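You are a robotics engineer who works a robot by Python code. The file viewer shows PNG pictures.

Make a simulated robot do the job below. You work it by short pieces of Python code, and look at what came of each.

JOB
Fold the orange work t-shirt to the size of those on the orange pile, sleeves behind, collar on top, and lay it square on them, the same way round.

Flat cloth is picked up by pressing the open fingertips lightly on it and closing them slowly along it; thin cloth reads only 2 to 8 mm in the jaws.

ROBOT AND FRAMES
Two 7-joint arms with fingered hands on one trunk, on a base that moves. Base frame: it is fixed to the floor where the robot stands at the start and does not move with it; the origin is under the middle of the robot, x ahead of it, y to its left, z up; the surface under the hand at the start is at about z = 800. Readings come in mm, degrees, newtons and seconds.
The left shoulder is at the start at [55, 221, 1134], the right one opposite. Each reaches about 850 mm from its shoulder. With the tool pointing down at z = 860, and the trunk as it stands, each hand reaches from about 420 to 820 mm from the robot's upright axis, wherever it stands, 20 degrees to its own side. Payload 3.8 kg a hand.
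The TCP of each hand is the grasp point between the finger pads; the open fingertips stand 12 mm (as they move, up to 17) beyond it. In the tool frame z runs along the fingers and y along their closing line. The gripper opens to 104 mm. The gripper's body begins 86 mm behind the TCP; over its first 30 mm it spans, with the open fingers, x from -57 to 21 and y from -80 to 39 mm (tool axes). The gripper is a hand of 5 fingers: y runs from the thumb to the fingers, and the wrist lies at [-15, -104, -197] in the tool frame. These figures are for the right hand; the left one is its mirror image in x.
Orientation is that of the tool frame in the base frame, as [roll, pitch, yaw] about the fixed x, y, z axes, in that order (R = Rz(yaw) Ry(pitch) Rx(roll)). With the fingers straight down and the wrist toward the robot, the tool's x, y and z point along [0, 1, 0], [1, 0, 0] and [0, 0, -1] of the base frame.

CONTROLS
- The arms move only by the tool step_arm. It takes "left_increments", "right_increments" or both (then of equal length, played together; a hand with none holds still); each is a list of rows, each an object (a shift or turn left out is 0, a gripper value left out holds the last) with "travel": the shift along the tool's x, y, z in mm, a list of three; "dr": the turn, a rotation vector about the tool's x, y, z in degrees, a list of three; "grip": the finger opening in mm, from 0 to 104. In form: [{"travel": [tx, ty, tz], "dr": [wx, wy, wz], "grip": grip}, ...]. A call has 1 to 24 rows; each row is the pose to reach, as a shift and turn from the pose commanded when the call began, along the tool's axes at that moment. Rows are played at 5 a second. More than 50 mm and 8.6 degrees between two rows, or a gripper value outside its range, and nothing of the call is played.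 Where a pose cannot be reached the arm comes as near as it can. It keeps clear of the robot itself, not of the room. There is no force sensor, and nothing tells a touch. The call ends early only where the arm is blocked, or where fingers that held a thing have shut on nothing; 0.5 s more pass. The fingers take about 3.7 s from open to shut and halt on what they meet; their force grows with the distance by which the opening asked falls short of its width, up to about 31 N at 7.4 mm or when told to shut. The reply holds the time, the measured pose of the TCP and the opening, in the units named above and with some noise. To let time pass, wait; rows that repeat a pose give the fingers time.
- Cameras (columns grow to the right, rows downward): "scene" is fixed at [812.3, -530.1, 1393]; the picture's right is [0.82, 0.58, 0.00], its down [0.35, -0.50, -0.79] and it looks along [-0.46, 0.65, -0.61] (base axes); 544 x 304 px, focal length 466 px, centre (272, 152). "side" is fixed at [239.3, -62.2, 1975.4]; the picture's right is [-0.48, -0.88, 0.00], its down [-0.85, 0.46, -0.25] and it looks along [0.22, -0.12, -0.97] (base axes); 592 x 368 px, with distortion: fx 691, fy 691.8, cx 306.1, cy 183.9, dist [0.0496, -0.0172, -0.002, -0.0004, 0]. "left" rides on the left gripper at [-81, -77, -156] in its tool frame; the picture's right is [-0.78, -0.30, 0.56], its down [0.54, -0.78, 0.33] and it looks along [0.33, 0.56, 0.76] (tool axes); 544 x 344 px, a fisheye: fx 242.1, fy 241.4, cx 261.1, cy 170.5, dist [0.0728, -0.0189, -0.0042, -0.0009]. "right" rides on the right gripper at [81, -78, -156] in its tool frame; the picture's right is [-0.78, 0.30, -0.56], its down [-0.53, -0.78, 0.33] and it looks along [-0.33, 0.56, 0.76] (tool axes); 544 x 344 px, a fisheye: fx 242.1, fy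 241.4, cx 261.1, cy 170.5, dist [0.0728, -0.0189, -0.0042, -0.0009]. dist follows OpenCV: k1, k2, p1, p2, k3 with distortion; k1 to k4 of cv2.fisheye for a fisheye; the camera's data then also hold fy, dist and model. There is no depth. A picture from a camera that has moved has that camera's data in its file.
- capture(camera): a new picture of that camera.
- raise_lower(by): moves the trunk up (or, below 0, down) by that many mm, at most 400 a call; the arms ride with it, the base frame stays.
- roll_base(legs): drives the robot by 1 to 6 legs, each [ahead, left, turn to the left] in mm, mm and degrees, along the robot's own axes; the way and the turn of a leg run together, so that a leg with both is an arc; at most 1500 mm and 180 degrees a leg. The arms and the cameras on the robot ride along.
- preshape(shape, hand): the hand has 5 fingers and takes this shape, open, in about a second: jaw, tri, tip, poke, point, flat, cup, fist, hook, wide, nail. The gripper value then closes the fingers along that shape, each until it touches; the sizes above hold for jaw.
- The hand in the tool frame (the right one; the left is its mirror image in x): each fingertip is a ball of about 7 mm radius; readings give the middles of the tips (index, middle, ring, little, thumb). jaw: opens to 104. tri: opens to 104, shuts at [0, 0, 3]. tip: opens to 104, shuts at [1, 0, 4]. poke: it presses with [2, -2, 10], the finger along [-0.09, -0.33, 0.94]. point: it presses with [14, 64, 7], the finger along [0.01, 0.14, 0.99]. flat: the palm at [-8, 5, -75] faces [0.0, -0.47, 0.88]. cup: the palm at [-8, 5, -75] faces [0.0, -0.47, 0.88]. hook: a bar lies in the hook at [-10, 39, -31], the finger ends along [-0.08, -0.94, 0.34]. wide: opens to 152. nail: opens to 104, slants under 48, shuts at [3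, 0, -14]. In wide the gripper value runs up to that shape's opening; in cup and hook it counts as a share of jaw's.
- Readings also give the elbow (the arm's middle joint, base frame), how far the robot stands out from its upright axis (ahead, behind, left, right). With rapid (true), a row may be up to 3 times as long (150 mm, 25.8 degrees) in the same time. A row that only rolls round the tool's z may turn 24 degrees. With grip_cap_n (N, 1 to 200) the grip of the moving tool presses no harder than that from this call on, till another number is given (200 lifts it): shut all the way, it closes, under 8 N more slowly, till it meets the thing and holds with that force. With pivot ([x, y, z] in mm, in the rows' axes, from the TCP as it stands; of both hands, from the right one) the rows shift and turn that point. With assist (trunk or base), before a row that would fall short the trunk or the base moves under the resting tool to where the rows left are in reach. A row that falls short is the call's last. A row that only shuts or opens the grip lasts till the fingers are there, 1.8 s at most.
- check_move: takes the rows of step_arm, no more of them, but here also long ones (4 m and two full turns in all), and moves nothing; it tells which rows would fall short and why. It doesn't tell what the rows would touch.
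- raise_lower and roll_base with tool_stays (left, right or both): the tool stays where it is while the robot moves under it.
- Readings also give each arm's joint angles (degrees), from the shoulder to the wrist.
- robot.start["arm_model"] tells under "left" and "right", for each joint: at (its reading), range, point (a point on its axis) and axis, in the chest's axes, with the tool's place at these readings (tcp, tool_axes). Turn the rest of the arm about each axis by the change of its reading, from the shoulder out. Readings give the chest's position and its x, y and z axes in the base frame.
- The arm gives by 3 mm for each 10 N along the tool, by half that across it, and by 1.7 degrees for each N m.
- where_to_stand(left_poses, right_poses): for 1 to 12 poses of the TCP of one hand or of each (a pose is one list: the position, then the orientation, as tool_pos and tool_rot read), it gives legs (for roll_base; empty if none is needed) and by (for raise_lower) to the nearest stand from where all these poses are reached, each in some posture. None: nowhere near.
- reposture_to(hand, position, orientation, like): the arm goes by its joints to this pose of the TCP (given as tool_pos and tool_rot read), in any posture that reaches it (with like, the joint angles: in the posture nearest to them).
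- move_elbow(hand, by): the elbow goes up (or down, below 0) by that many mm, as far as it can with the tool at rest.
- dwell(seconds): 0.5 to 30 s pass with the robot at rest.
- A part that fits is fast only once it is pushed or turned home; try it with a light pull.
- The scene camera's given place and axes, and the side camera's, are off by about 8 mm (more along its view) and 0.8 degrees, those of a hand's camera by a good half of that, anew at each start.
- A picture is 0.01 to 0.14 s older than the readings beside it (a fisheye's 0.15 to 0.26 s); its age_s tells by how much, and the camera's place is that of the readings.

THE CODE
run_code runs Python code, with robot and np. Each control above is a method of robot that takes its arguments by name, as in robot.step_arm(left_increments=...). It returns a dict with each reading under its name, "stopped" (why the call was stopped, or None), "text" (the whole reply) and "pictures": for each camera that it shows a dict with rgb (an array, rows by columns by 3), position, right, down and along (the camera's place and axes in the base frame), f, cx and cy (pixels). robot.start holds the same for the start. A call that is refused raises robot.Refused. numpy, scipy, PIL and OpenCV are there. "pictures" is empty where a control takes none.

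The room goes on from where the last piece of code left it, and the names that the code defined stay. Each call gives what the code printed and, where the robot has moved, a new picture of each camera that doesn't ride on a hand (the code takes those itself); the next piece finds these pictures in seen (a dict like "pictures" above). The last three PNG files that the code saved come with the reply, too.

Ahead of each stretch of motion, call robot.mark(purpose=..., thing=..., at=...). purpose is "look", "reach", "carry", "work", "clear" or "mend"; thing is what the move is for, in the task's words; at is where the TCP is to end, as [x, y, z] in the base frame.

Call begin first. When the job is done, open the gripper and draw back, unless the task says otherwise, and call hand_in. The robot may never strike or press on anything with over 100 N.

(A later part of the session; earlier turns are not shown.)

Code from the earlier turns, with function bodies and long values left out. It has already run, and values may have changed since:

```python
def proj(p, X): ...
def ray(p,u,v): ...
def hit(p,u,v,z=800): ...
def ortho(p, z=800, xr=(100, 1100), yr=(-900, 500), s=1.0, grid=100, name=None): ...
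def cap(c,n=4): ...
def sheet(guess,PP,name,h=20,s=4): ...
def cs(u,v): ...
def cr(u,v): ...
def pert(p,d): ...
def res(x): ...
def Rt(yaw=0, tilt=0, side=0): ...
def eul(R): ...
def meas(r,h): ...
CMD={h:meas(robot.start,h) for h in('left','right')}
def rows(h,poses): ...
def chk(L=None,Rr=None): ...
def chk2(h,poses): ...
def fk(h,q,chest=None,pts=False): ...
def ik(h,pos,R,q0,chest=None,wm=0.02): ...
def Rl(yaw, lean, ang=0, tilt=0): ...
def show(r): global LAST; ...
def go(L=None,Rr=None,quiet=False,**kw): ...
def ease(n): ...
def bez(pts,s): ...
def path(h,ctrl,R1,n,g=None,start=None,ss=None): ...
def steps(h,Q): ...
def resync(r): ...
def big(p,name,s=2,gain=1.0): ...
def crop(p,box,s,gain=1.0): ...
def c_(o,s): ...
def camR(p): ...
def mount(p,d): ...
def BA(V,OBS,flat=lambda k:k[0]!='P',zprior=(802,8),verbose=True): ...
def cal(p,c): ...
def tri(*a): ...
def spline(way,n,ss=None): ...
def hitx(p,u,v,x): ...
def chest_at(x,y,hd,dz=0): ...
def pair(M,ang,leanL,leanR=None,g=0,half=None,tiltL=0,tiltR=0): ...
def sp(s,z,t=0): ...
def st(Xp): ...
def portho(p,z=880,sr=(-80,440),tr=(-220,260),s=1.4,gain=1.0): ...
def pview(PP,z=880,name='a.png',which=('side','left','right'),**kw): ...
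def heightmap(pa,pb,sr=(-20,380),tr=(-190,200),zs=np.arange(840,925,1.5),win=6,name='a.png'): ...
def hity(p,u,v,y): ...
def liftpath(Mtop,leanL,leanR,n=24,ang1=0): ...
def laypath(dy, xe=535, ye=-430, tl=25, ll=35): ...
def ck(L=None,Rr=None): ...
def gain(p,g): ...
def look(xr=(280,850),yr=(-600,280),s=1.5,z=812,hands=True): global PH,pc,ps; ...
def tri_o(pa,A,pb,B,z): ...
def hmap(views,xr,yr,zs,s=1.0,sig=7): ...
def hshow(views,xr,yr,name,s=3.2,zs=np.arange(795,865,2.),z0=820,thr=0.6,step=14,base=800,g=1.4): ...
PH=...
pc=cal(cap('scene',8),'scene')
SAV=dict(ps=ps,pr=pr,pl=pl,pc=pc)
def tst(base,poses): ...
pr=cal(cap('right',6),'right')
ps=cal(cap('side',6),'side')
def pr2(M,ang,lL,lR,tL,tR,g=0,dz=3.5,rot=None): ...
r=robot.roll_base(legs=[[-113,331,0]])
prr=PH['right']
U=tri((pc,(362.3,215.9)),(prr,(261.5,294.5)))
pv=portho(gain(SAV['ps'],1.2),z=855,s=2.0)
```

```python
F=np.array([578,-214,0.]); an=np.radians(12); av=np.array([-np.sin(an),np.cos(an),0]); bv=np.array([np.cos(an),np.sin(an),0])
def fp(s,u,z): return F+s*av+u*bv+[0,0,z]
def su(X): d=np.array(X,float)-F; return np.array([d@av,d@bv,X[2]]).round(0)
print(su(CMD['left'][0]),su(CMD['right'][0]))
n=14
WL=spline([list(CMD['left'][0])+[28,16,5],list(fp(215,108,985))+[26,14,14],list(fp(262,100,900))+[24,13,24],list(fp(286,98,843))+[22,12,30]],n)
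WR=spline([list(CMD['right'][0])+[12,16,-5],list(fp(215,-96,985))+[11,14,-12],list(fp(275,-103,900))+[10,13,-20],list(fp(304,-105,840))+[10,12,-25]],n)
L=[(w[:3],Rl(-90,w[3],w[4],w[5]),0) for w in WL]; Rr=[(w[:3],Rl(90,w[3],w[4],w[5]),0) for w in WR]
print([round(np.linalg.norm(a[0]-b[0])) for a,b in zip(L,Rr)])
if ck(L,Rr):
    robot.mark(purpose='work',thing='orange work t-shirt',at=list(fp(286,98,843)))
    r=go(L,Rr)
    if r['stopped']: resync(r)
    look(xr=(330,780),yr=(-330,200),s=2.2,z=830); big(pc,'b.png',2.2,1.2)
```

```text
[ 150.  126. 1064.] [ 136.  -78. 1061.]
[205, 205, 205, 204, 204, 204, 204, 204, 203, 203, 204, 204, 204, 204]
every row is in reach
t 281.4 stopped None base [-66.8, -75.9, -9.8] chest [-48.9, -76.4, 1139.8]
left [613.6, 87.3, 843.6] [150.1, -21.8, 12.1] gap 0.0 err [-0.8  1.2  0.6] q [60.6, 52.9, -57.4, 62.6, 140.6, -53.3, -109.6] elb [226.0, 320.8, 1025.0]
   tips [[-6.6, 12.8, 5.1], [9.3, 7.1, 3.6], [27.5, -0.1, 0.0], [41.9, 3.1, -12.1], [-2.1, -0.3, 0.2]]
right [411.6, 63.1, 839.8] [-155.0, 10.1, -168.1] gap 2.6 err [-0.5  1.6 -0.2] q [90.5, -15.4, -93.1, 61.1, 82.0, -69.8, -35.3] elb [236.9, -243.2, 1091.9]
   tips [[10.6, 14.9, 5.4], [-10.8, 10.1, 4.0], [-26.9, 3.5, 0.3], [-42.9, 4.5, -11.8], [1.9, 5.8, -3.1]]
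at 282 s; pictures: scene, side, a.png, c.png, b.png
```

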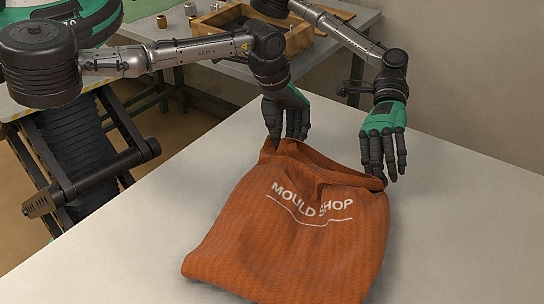

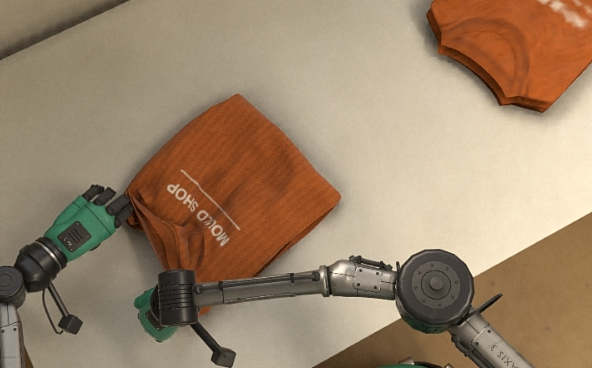

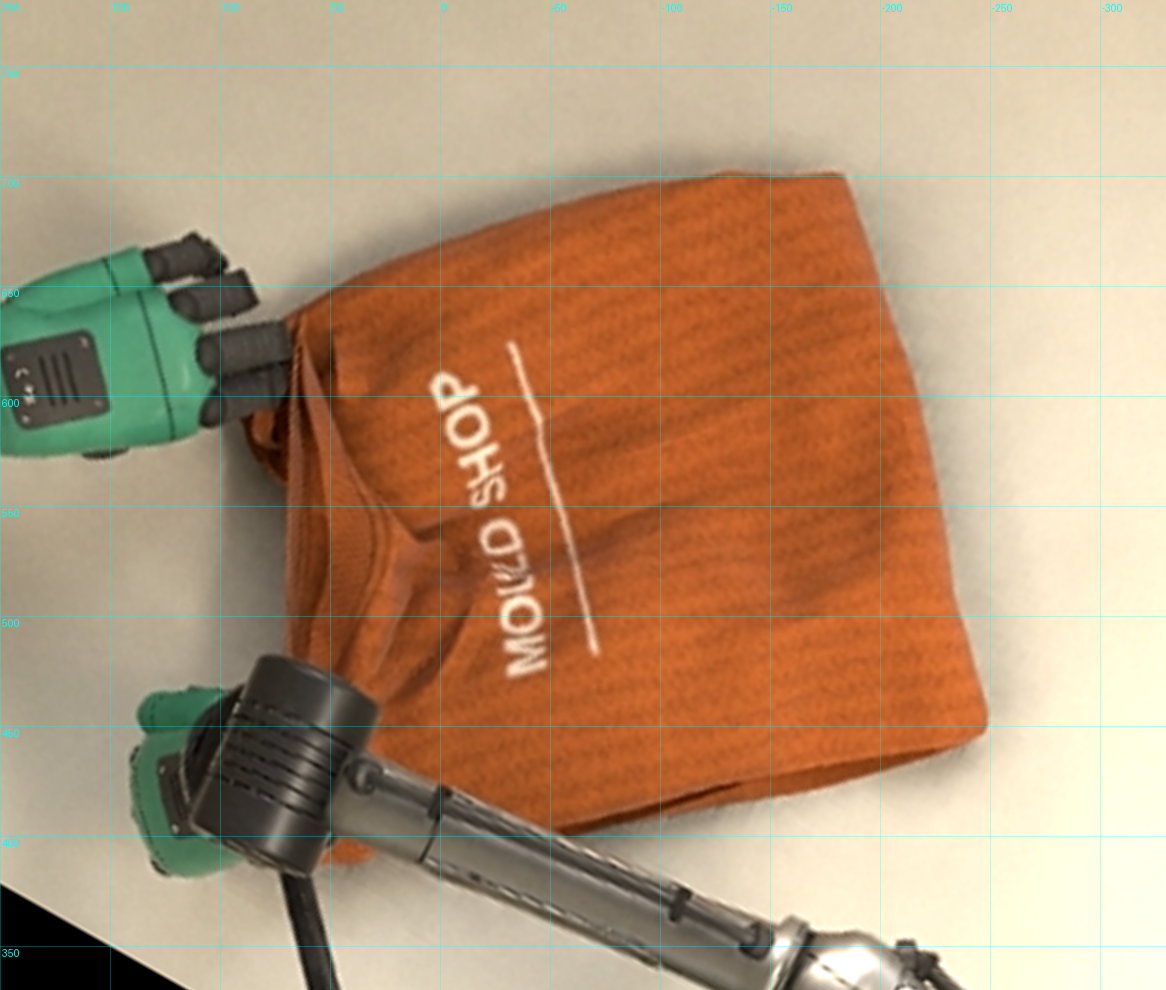

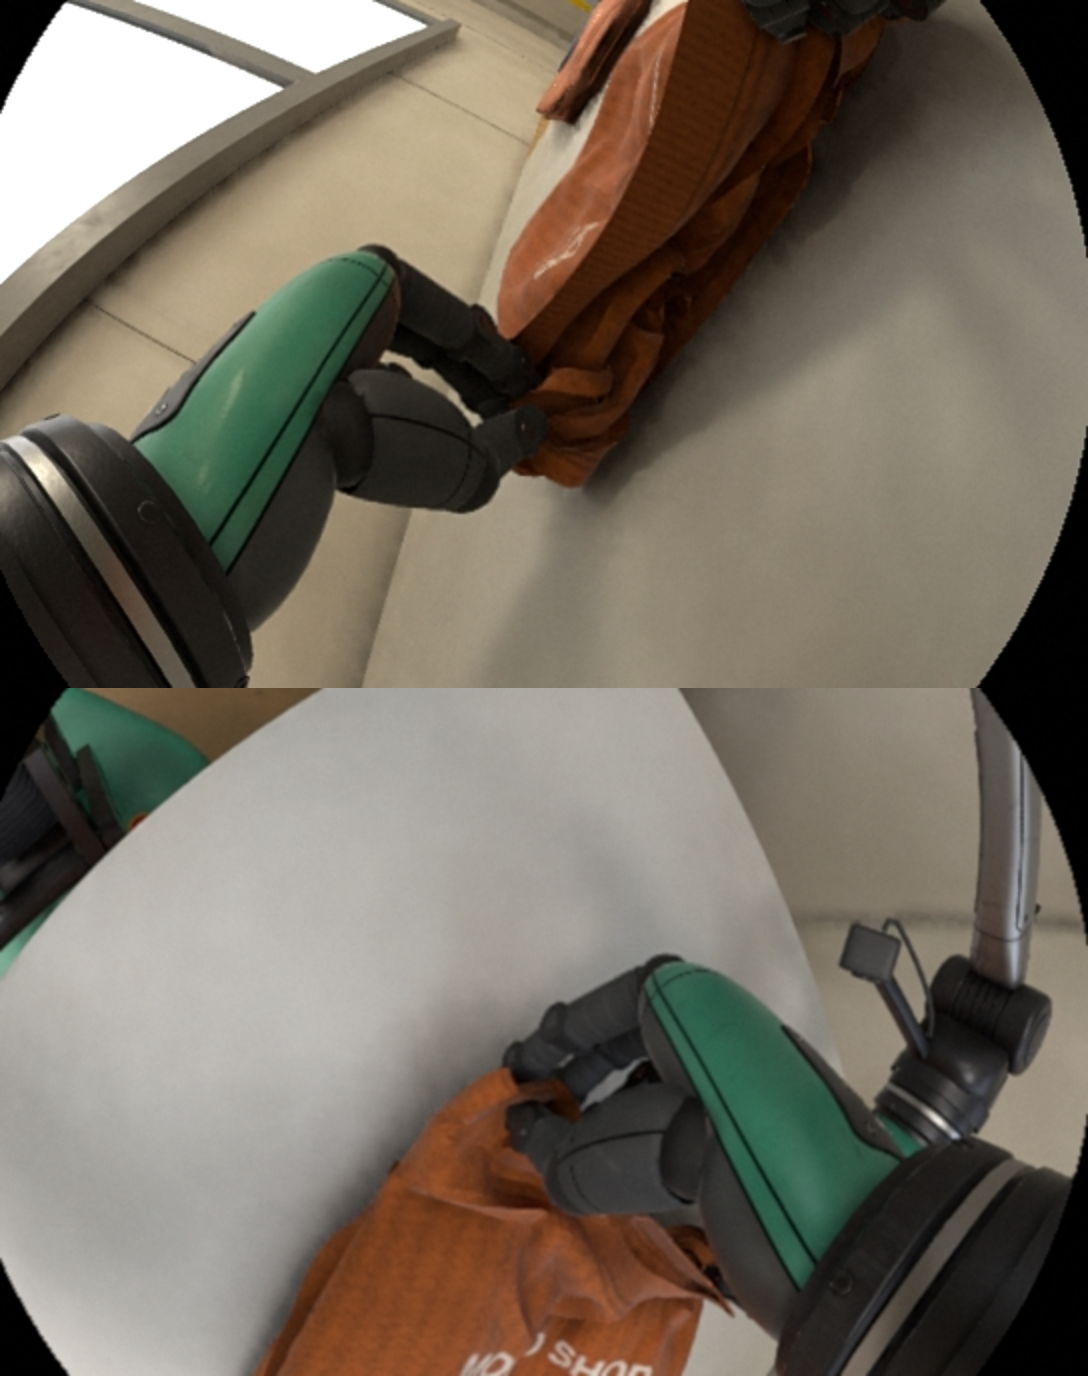

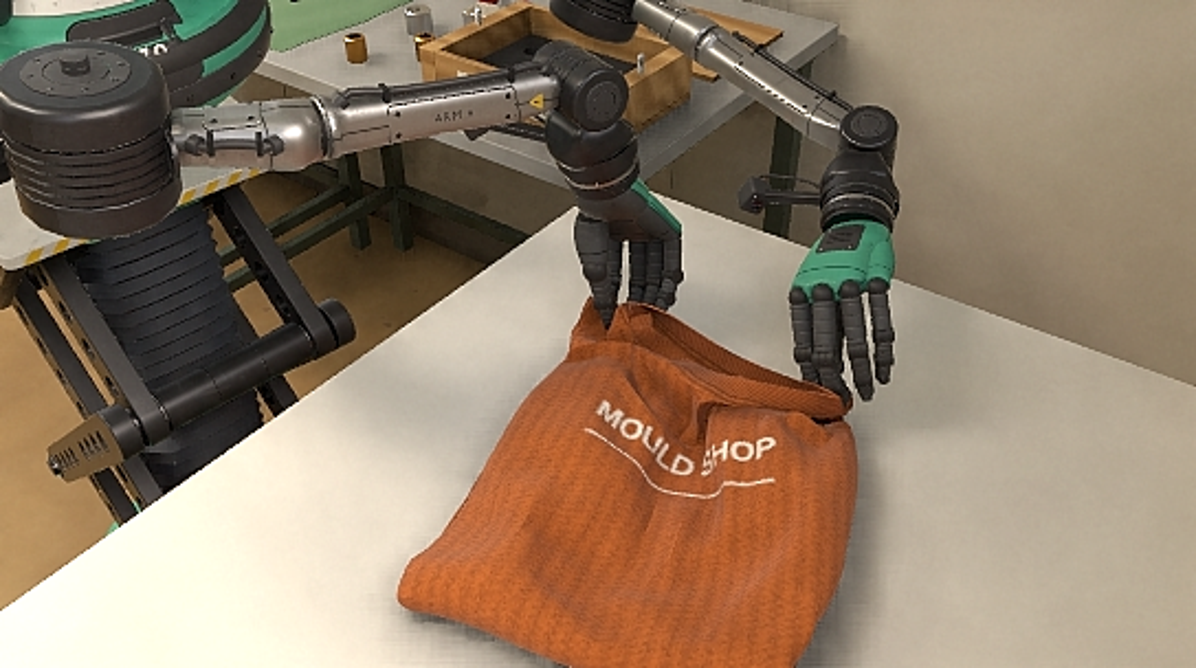

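```python
ps=cal(cap('side',8),'side'); pc=cal(cap('scene',8),'scene')
hshow([ps,pc],(360,730),(-280,130),'a.png',s=3,step=14,thr=0.5,z0=845,zs=np.arange(795,895,2.));
print('underline far',tri((pc,(773/2.2,481/2.2)),(ps,proj(ps,np.array([624,-32,830.])))))
print('underline near',tri((pc,(587/2.2,430/2.2)),(ps,proj(ps,np.array([483,-71,830.])))))
crop(pc,(170,120,410,304),5,1.3).save('b.png')
```

```text
underline far (array([619.1, -32.3, 845.4]), [array([-0.2,  0.1]), array([-0.1, -0.1])])
underline near (array([479.5, -70.1, 850.1]), [array([-0.6,  0.2]), array([-0.6, -0.2])])
at 282 s; pictures: a.png, b.png
```

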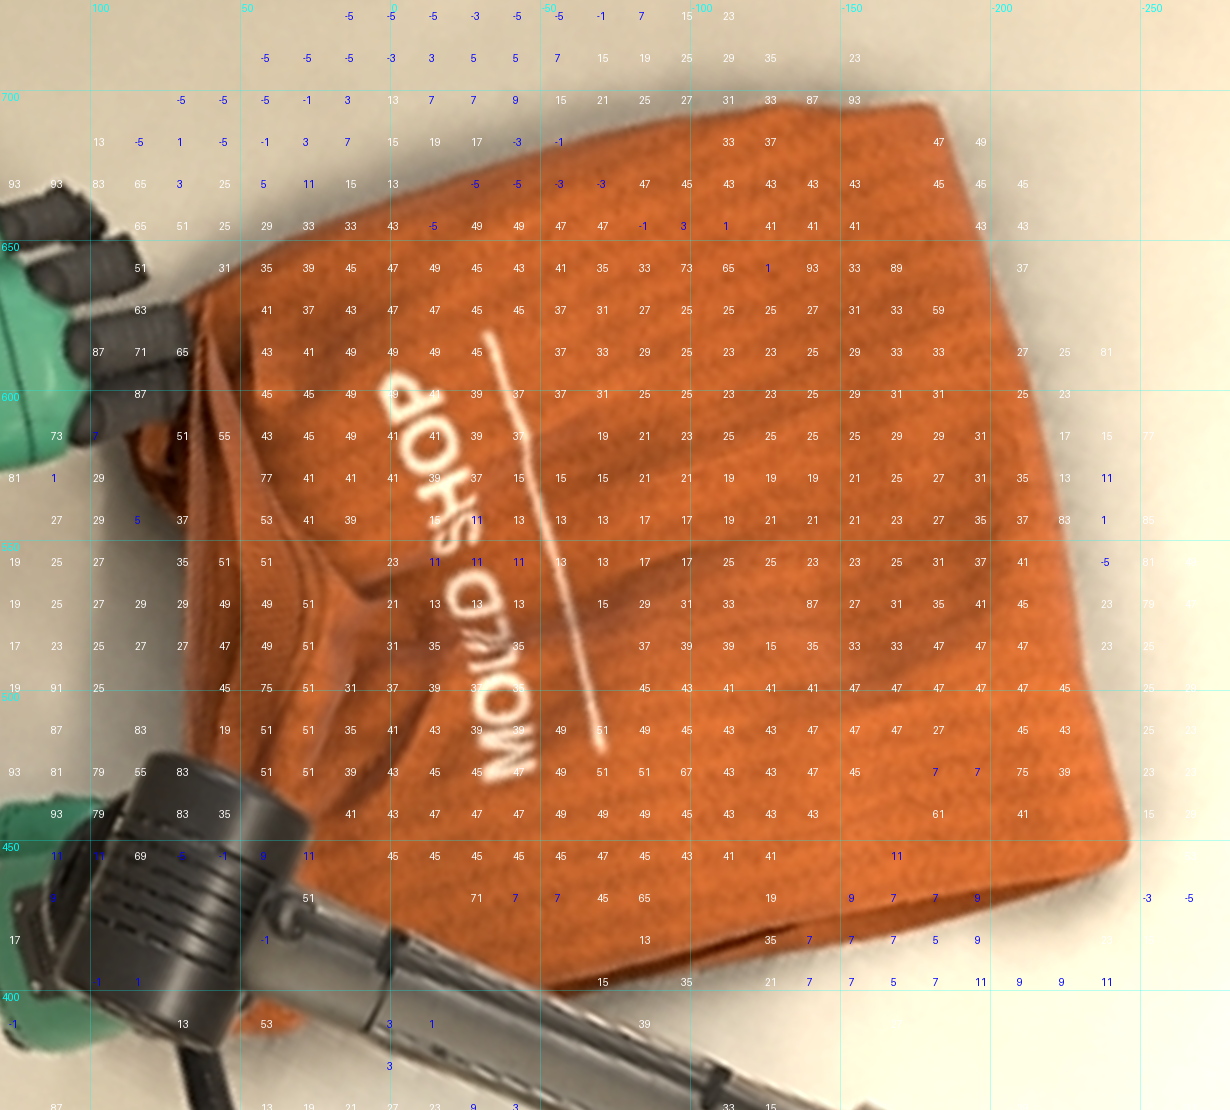

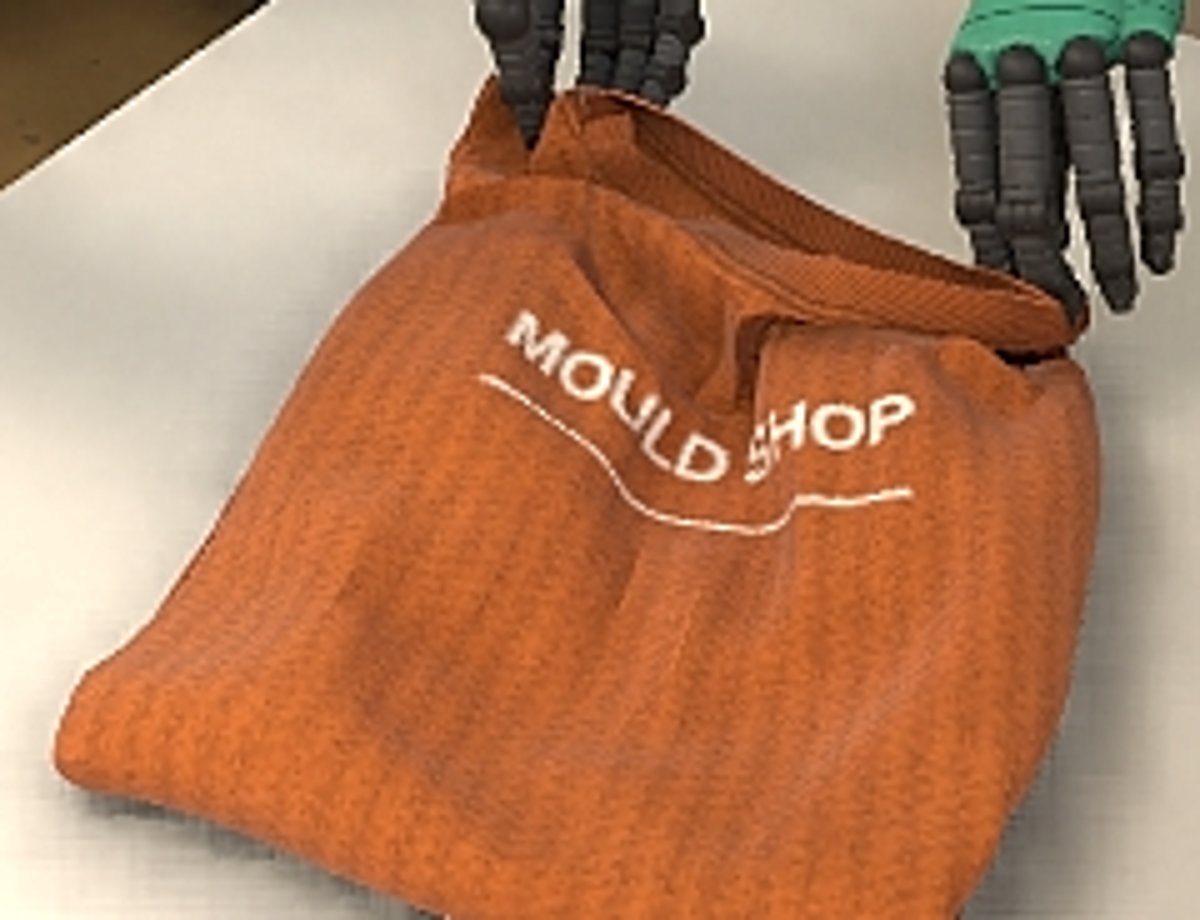

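```python
def seqLR(tab):
    L=[(fp(s,98,z),Rl(-90,22,12,t),g) for s,z,t,g in tab[0]]; Rr=[(fp(s,-105,z),Rl(90,10,12,t),g) for s,z,t,g in tab[1]]; return L,Rr
tab=([(291,839,30,0),(298,834,30,0),(303,831,29,0),(305,830,26,14),(309,830,20,26),(318,829,13,26),(331,828,6,26),(346,827,0,26),(361,826,-3,26),(375,826,-4,26),(386,828,-4,26),(394,838,-4,26),(398,858,-4,26)],
     [(308,836,-25,0),(314,831,-25,0),(318,828,-24,0),(320,827,-21,14),(323,826,-15,26),(330,825,-8,26),(340,824,-1,26),(351,823,5,26),(362,823,9,26),(372,823,11,26),(380,826,11,26),(385,836,11,26),(387,856,11,26)])
L,Rr=seqLR(tab); print(steps('left',L),steps('right',Rr))
if ck(L,Rr):
    robot.mark(purpose='work',thing='orange work t-shirt',at=list(fp(398,98,858)))
    r=go(L,Rr)
    if r['stopped']: resync(r)
    look(xr=(330,780),yr=(-330,250),s=2.2,z=830); big(pc,'b.png',2.2,1.2)
```

```text
(np.float64(20.396078054371152), np.float64(7.0)) (np.float64(20.099751242241783), np.float64(7.000000000000001))
every row is in reach
t 284.6 stopped None base [-66.8, -76.0, -9.8] chest [-49.5, -76.9, 1140.4]
left [589.9, 197.5, 858.9] [-176.0, -22.2, 11.9] gap 27.8 err [-1.2  1.8  0.9] q [78.1, 68.6, -76.0, 81.7, 104.3, -49.3, -71.2] elb [197.0, 369.9, 1094.2]
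   tips [[-5.9, 20.5, 2.5], [10.9, 20.9, 2.7], [28.1, 19.9, 0.1], [43.5, 21.8, -12.1], [-0.9, -20.6, 3.1]]
right [394.5, 143.4, 856.6] [169.1, 10.1, -168.1] gap 25.2 err [-0.3  0.7  0.6] q [80.8, -9.1, -85.4, 63.6, 101.3, -48.5, -56.2] elb [230.9, -274.1, 1048.0]
   tips [[6.4, 20.2, 3.6], [-11.4, 20.5, 4.1], [-27.9, 19.9, 0.3], [-43.1, 22.0, -12.1], [0.1, -20.8, 3.3]]
at 286 s; pictures: scene, side, a.png, c.png, b.png
```

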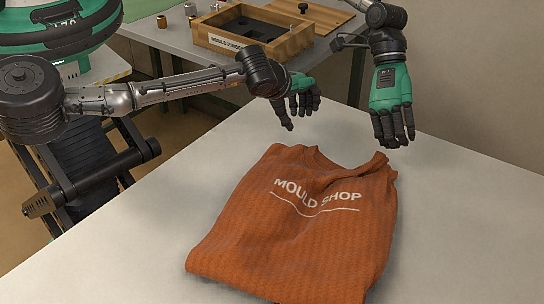

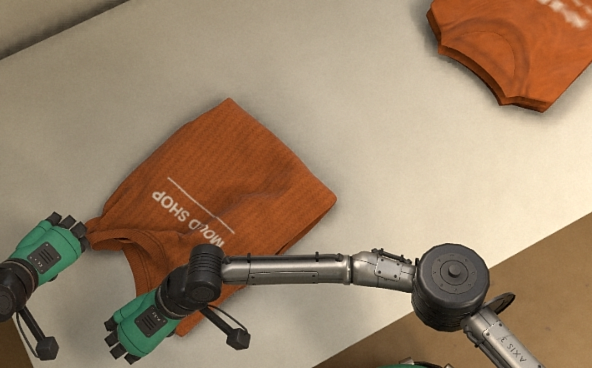

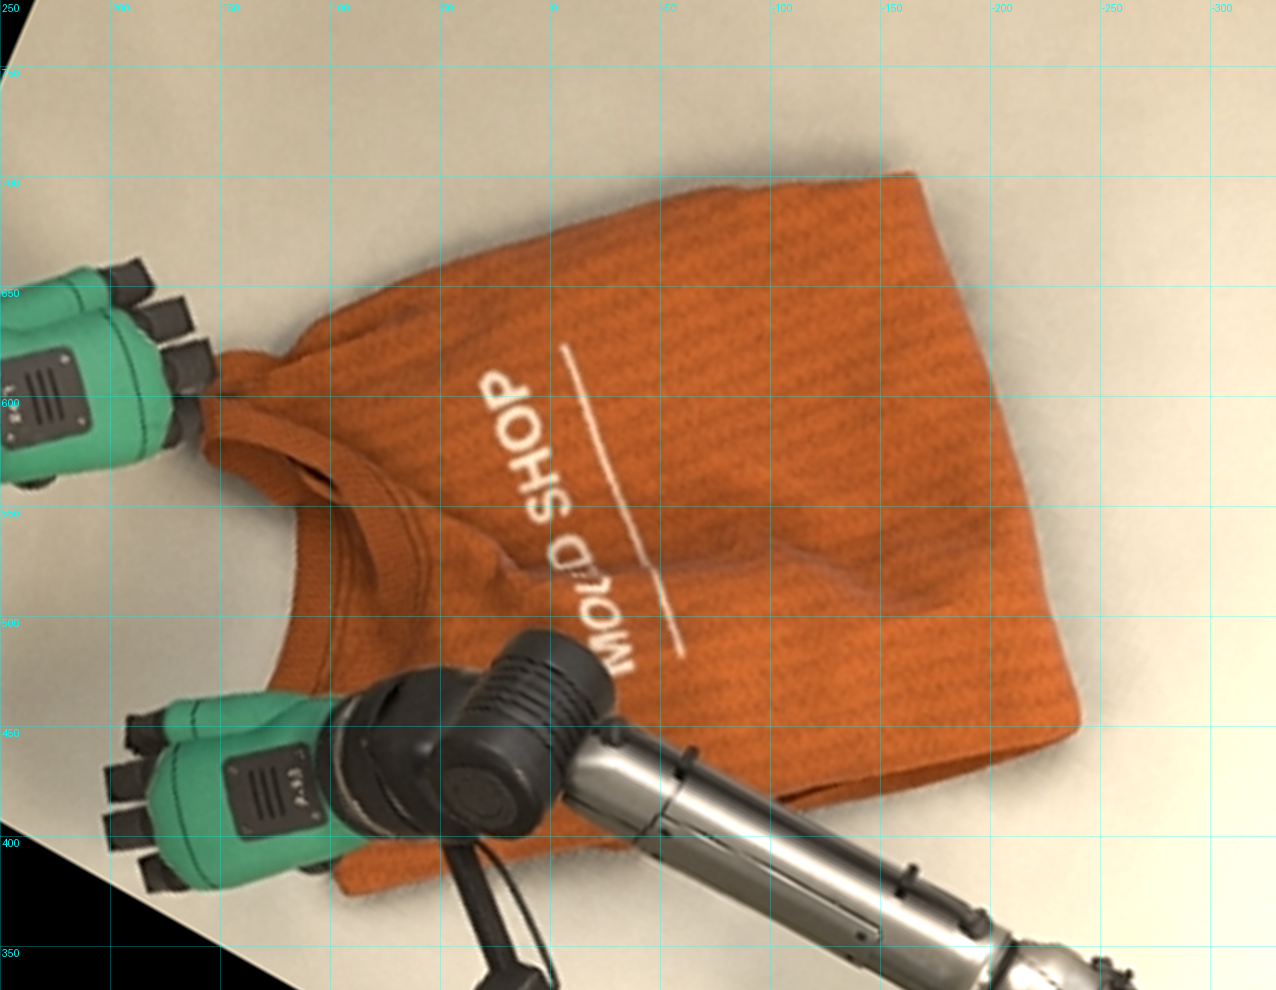

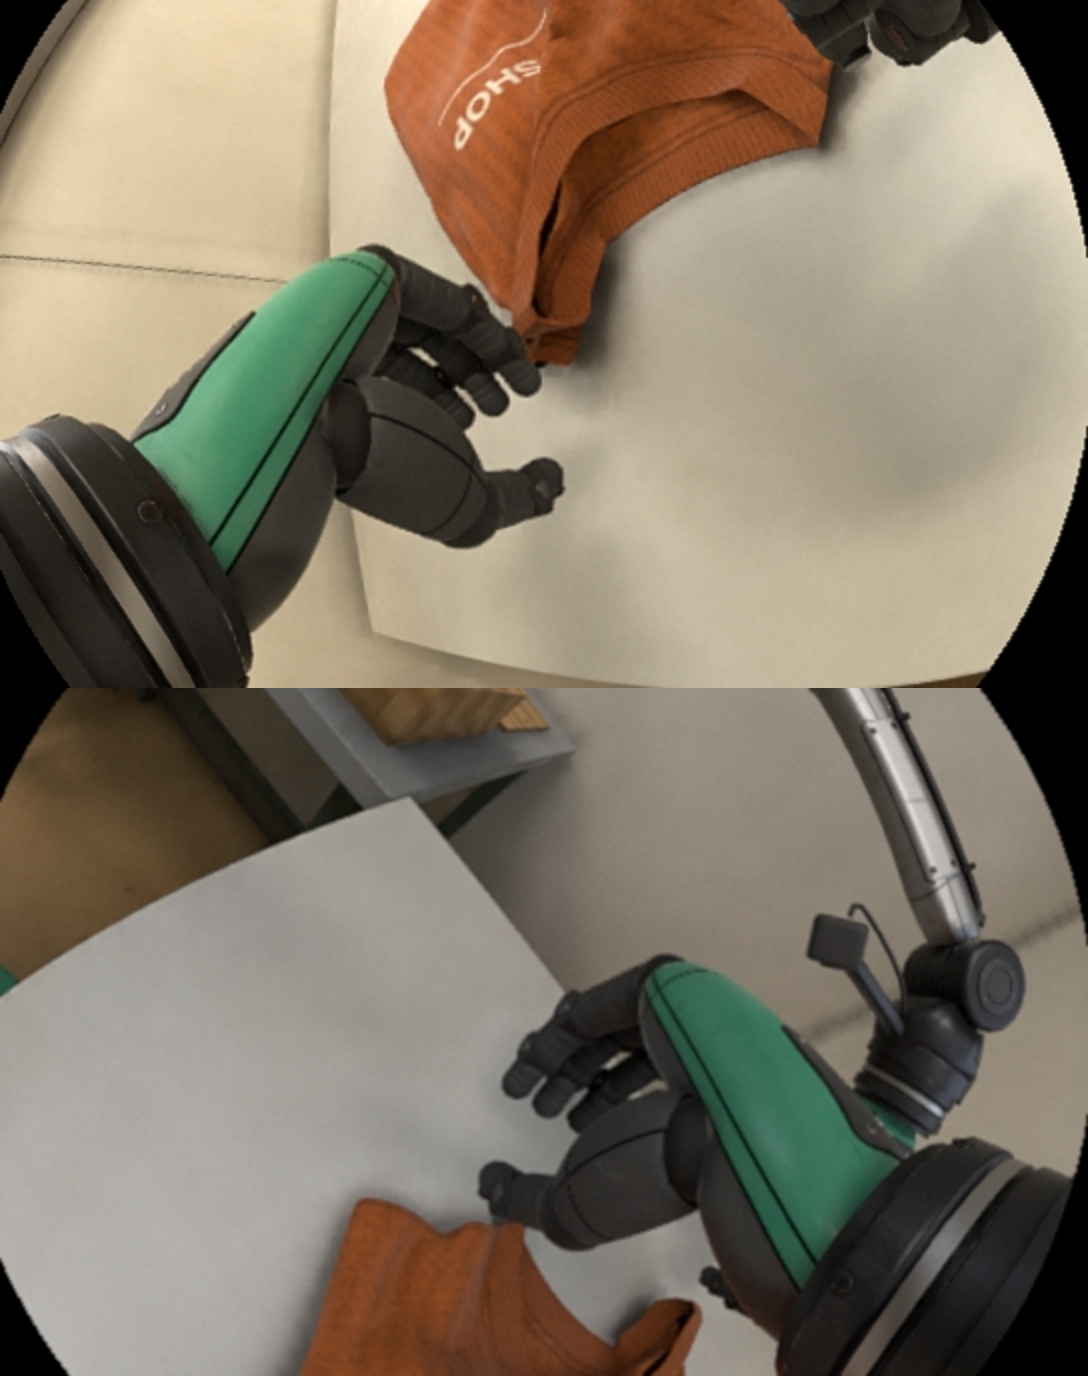

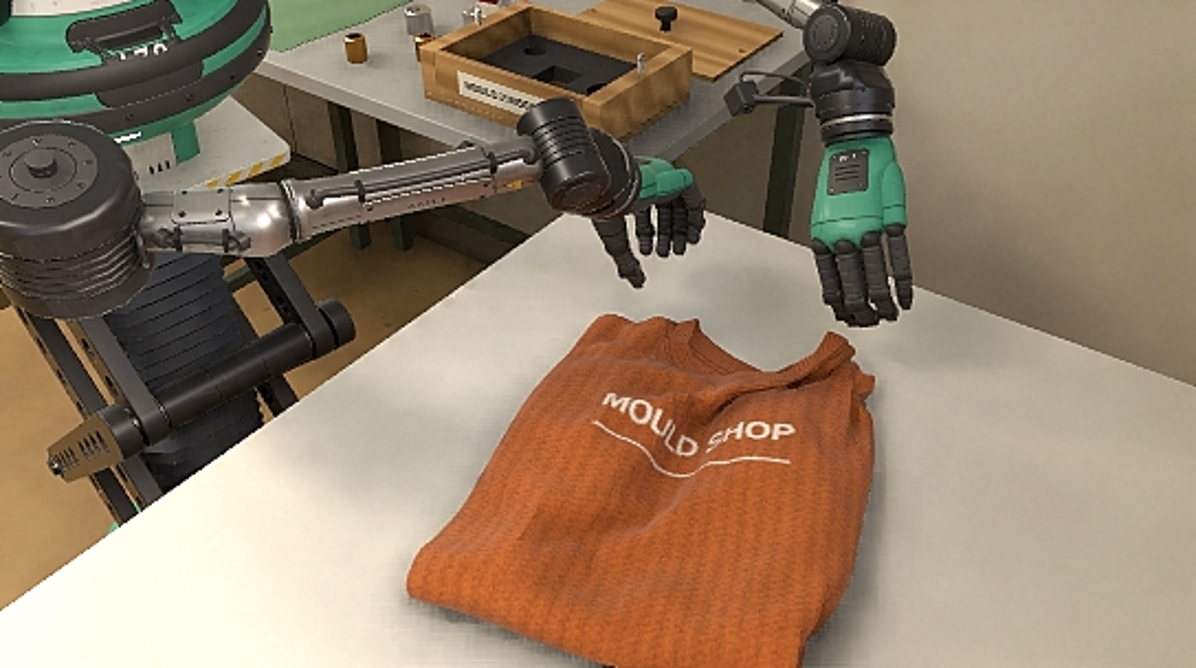

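```python
F=np.array([575,-204,0.]); an=np.radians(16); av=np.array([-np.sin(an),np.cos(an),0]); bv=np.array([np.cos(an),np.sin(an),0])
RLf=Rl(-90,18,16,-14); RRf=Rl(90,5,16,15)
n=14
L=path('left',[CMD['left'][0]+[0,0,130],fp(40,96,1010),fp(20,96,915)],RLf,n,g=50)
Rr=path('right',[CMD['right'][0]+[0,0,130],fp(40,-98,1010),fp(20,-98,915)],RRf,n,g=50)
print(steps('left',L),steps('right',Rr))
print(ck([(fp(22,96,822),RLf,50)],[(fp(22,-98,818),RRf,50)]))
if ck(L,Rr):
    robot.mark(purpose='reach',thing='orange work t-shirt',at=list(fp(20,96,915)))
    r=go(L,Rr)
    if r['stopped']: resync(r)
    look(xr=(330,780),yr=(-330,250),s=2.2,z=830); big(pc,'b.png',2.2,1.2)
```

```text
(np.float64(42.18949906554535), np.float64(1.2282456944806819)) (np.float64(42.43534446332782), np.float64(0.7610311315386379))
left hand would fall short: row 1 (row 1: the arm is stretched; short by 9.0 mm and 0.0 degrees; the last pose is in reach with the trunk moved by -150.0 mm; with assist the robot looks for a place from which the rows are in reach)
False
every row is in reach
t 289.5 stopped None base [-66.8, -76.0, -9.8] chest [-48.7, -77.1, 1139.4]
left [661.7, -157.3, 915.6] [-166.3, -18.1, 16.3] gap 49.6 err [-0.1  1.   0.6] q [96.6, -4.8, -80.2, 18.0, 82.8, -61.8, -45.9] elb [303.0, 32.0, 1127.0]
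   tips [[-6.5, 31.3, 2.9], [10.3, 32.1, 4.1], [28.0, 31.5, 0.3], [43.6, 34.4, -12.2], [-0.1, -33.0, 2.6]]
right [474.3, -210.6, 915.7] [165.0, 5.0, -164.1] gap 48.5 err [-1.   1.2  0.7] q [82.8, 25.1, -68.9, 58.9, 121.7, -85.9, -87.9] elb [198.7, -445.0, 1066.9]
   tips [[5.9, 32.2, 3.3], [-10.9, 32.3, 4.4], [-28.0, 31.9, 0.0], [-43.5, 34.2, -12.5], [-0.1, -33.4, 3.5]]
at 290 s; pictures: scene, side, a.png, c.png, b.png
```

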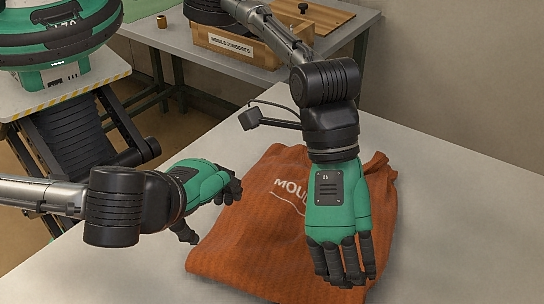

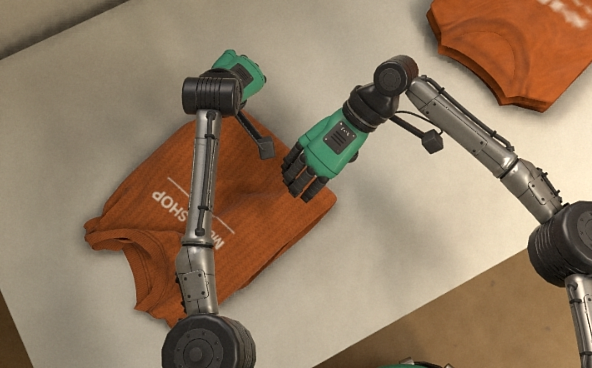

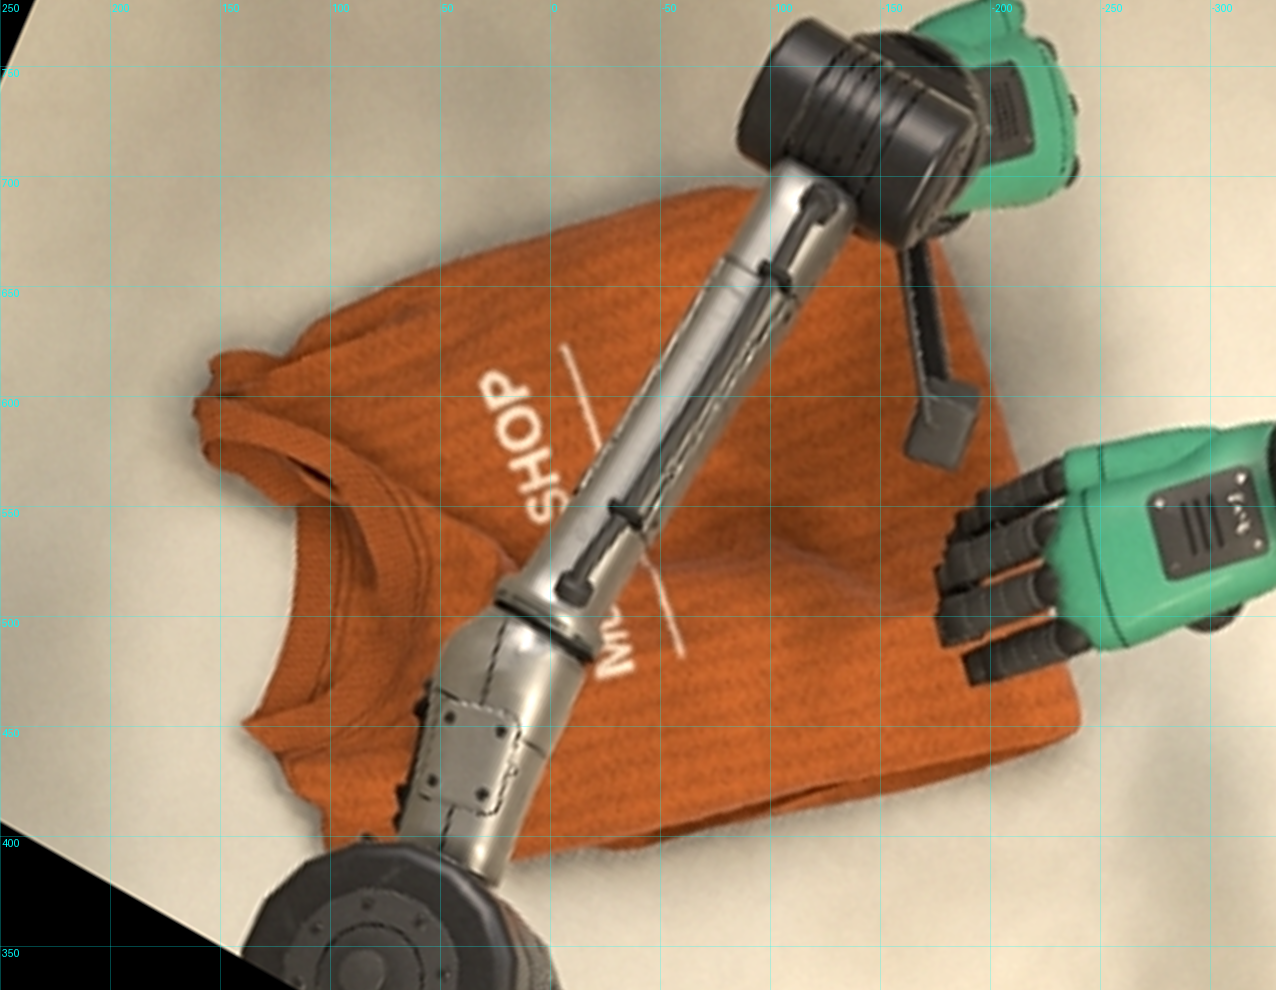

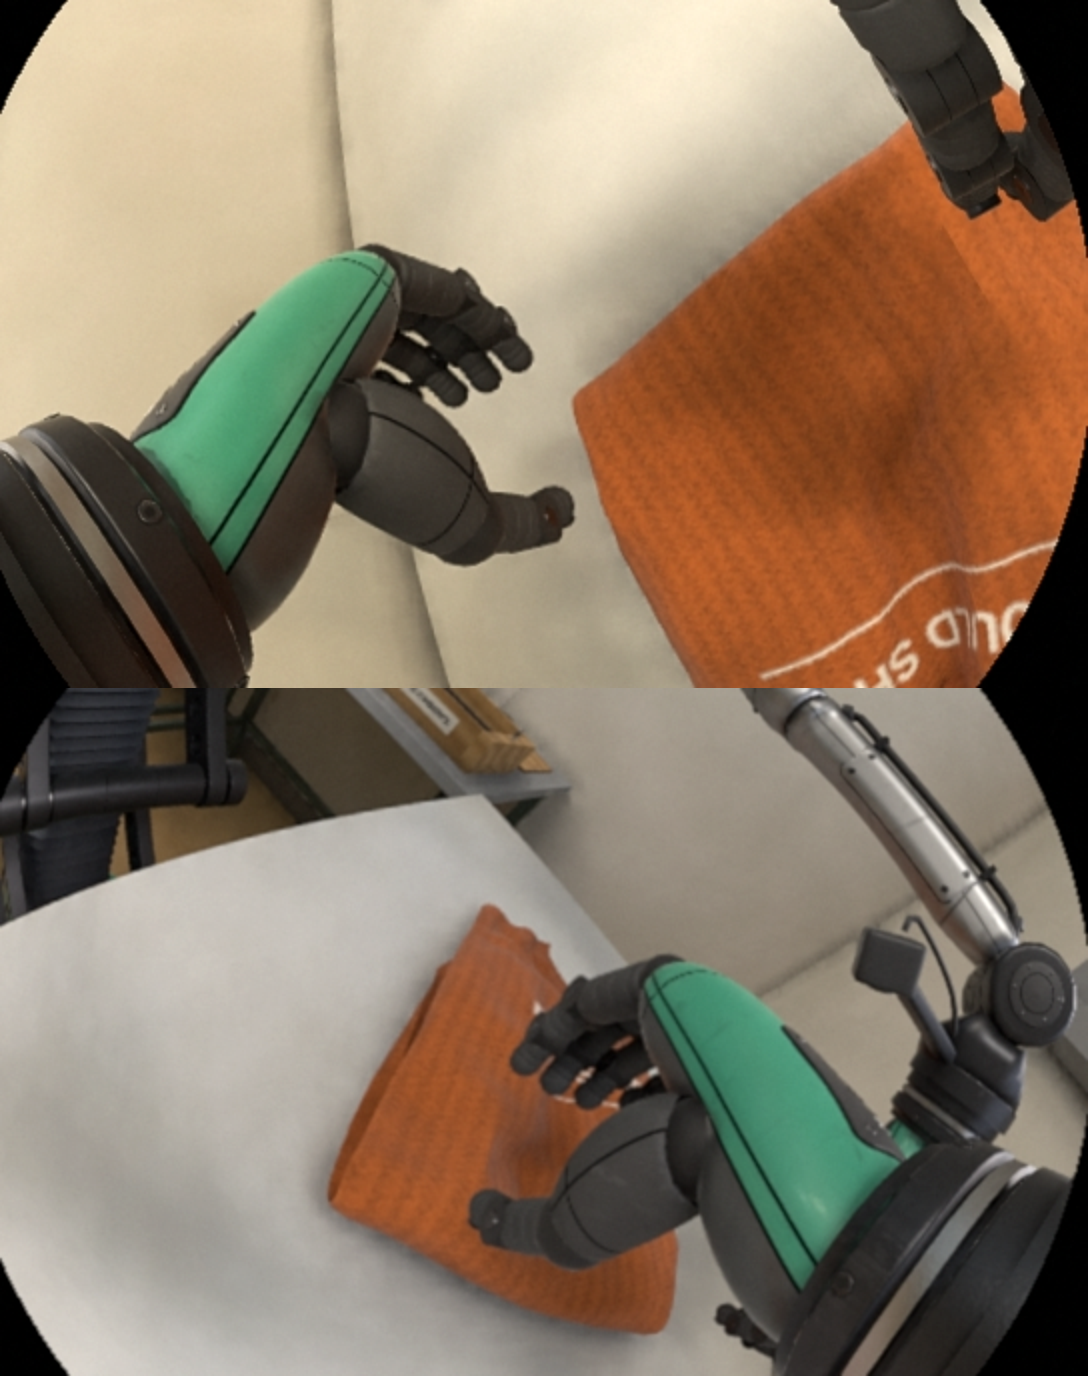

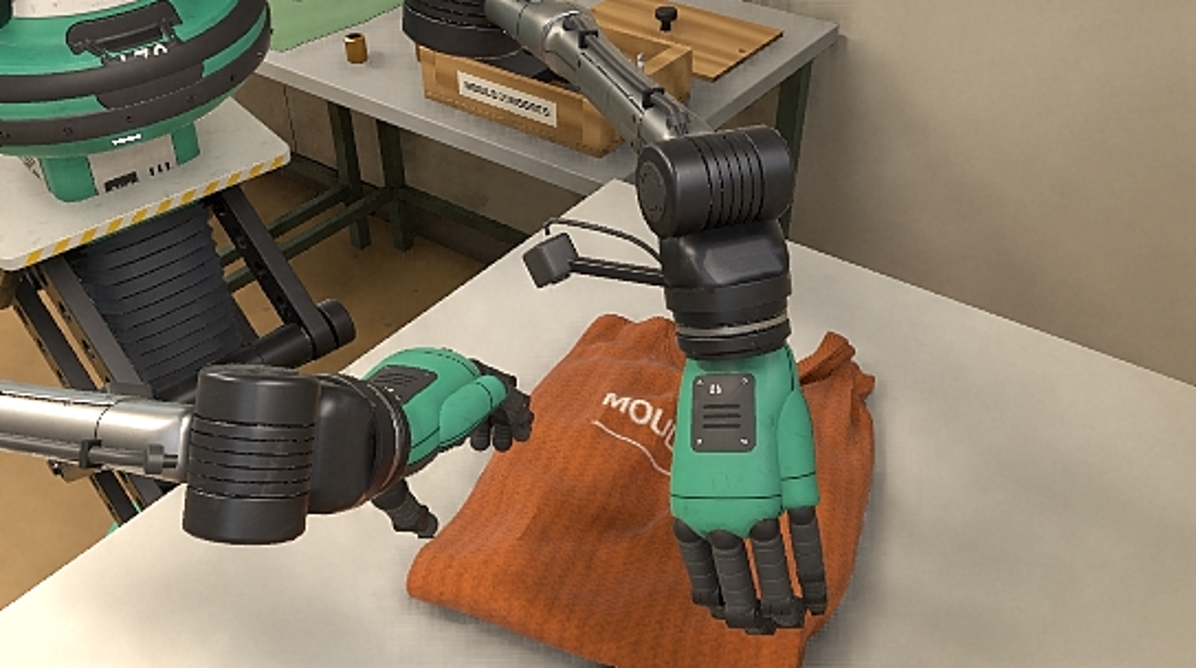

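```python
RLf=Rl(-90,24,16,-12)
L=path('left',[fp(19,96,860),fp(19,96,822.5)],RLf,7,g=50); Rr=path('right',[fp(19,-97,860),fp(19,-97,818.5)],RRf,7,g=50)
if ck(L,Rr):
    robot.mark(purpose='reach',thing='orange work t-shirt',at=list(fp(19,96,822.5)))
    r=go(L,Rr)
    if r['stopped']: resync(r)
    look(xr=(330,780),yr=(-330,250),s=2.2,z=830); big(pc,'b.png',2.2,1.2)
```

```text
every row is in reach
t 291.4 stopped None base [-66.8, -75.9, -9.8] chest [-49.1, -76.9, 1140.5]
left [661.4, -158.5, 823.6] [-168.2, -24.0, 15.8] gap 49.6 err [-0.6  0.8  1.1] q [86.5, 2.3, -84.2, 32.5, 73.6, -48.5, -37.2] elb [307.2, 68.2, 1075.1]
   tips [[-6.0, 32.3, 2.7], [10.3, 32.1, 4.1], [28.0, 31.5, 0.3], [43.6, 34.4, -12.2], [-0.1, -33.0, 2.6]]
right [475.2, -210.8, 819.0] [165.0, 5.0, -164.1] gap 48.5 err [-1.3  1.7  0.5] q [75.6, 20.7, -70.7, 49.4, 119.3, -82.7, -98.7] elb [197.8, -422.8, 1032.1]
   tips [[5.9, 32.2, 3.3], [-10.9, 32.3, 4.4], [-28.0, 31.9, 0.0], [-43.5, 34.2, -12.5], [-0.1, -33.4, 3.5]]
at 291 s; pictures: scene, side, a.png, c.png, b.png
```

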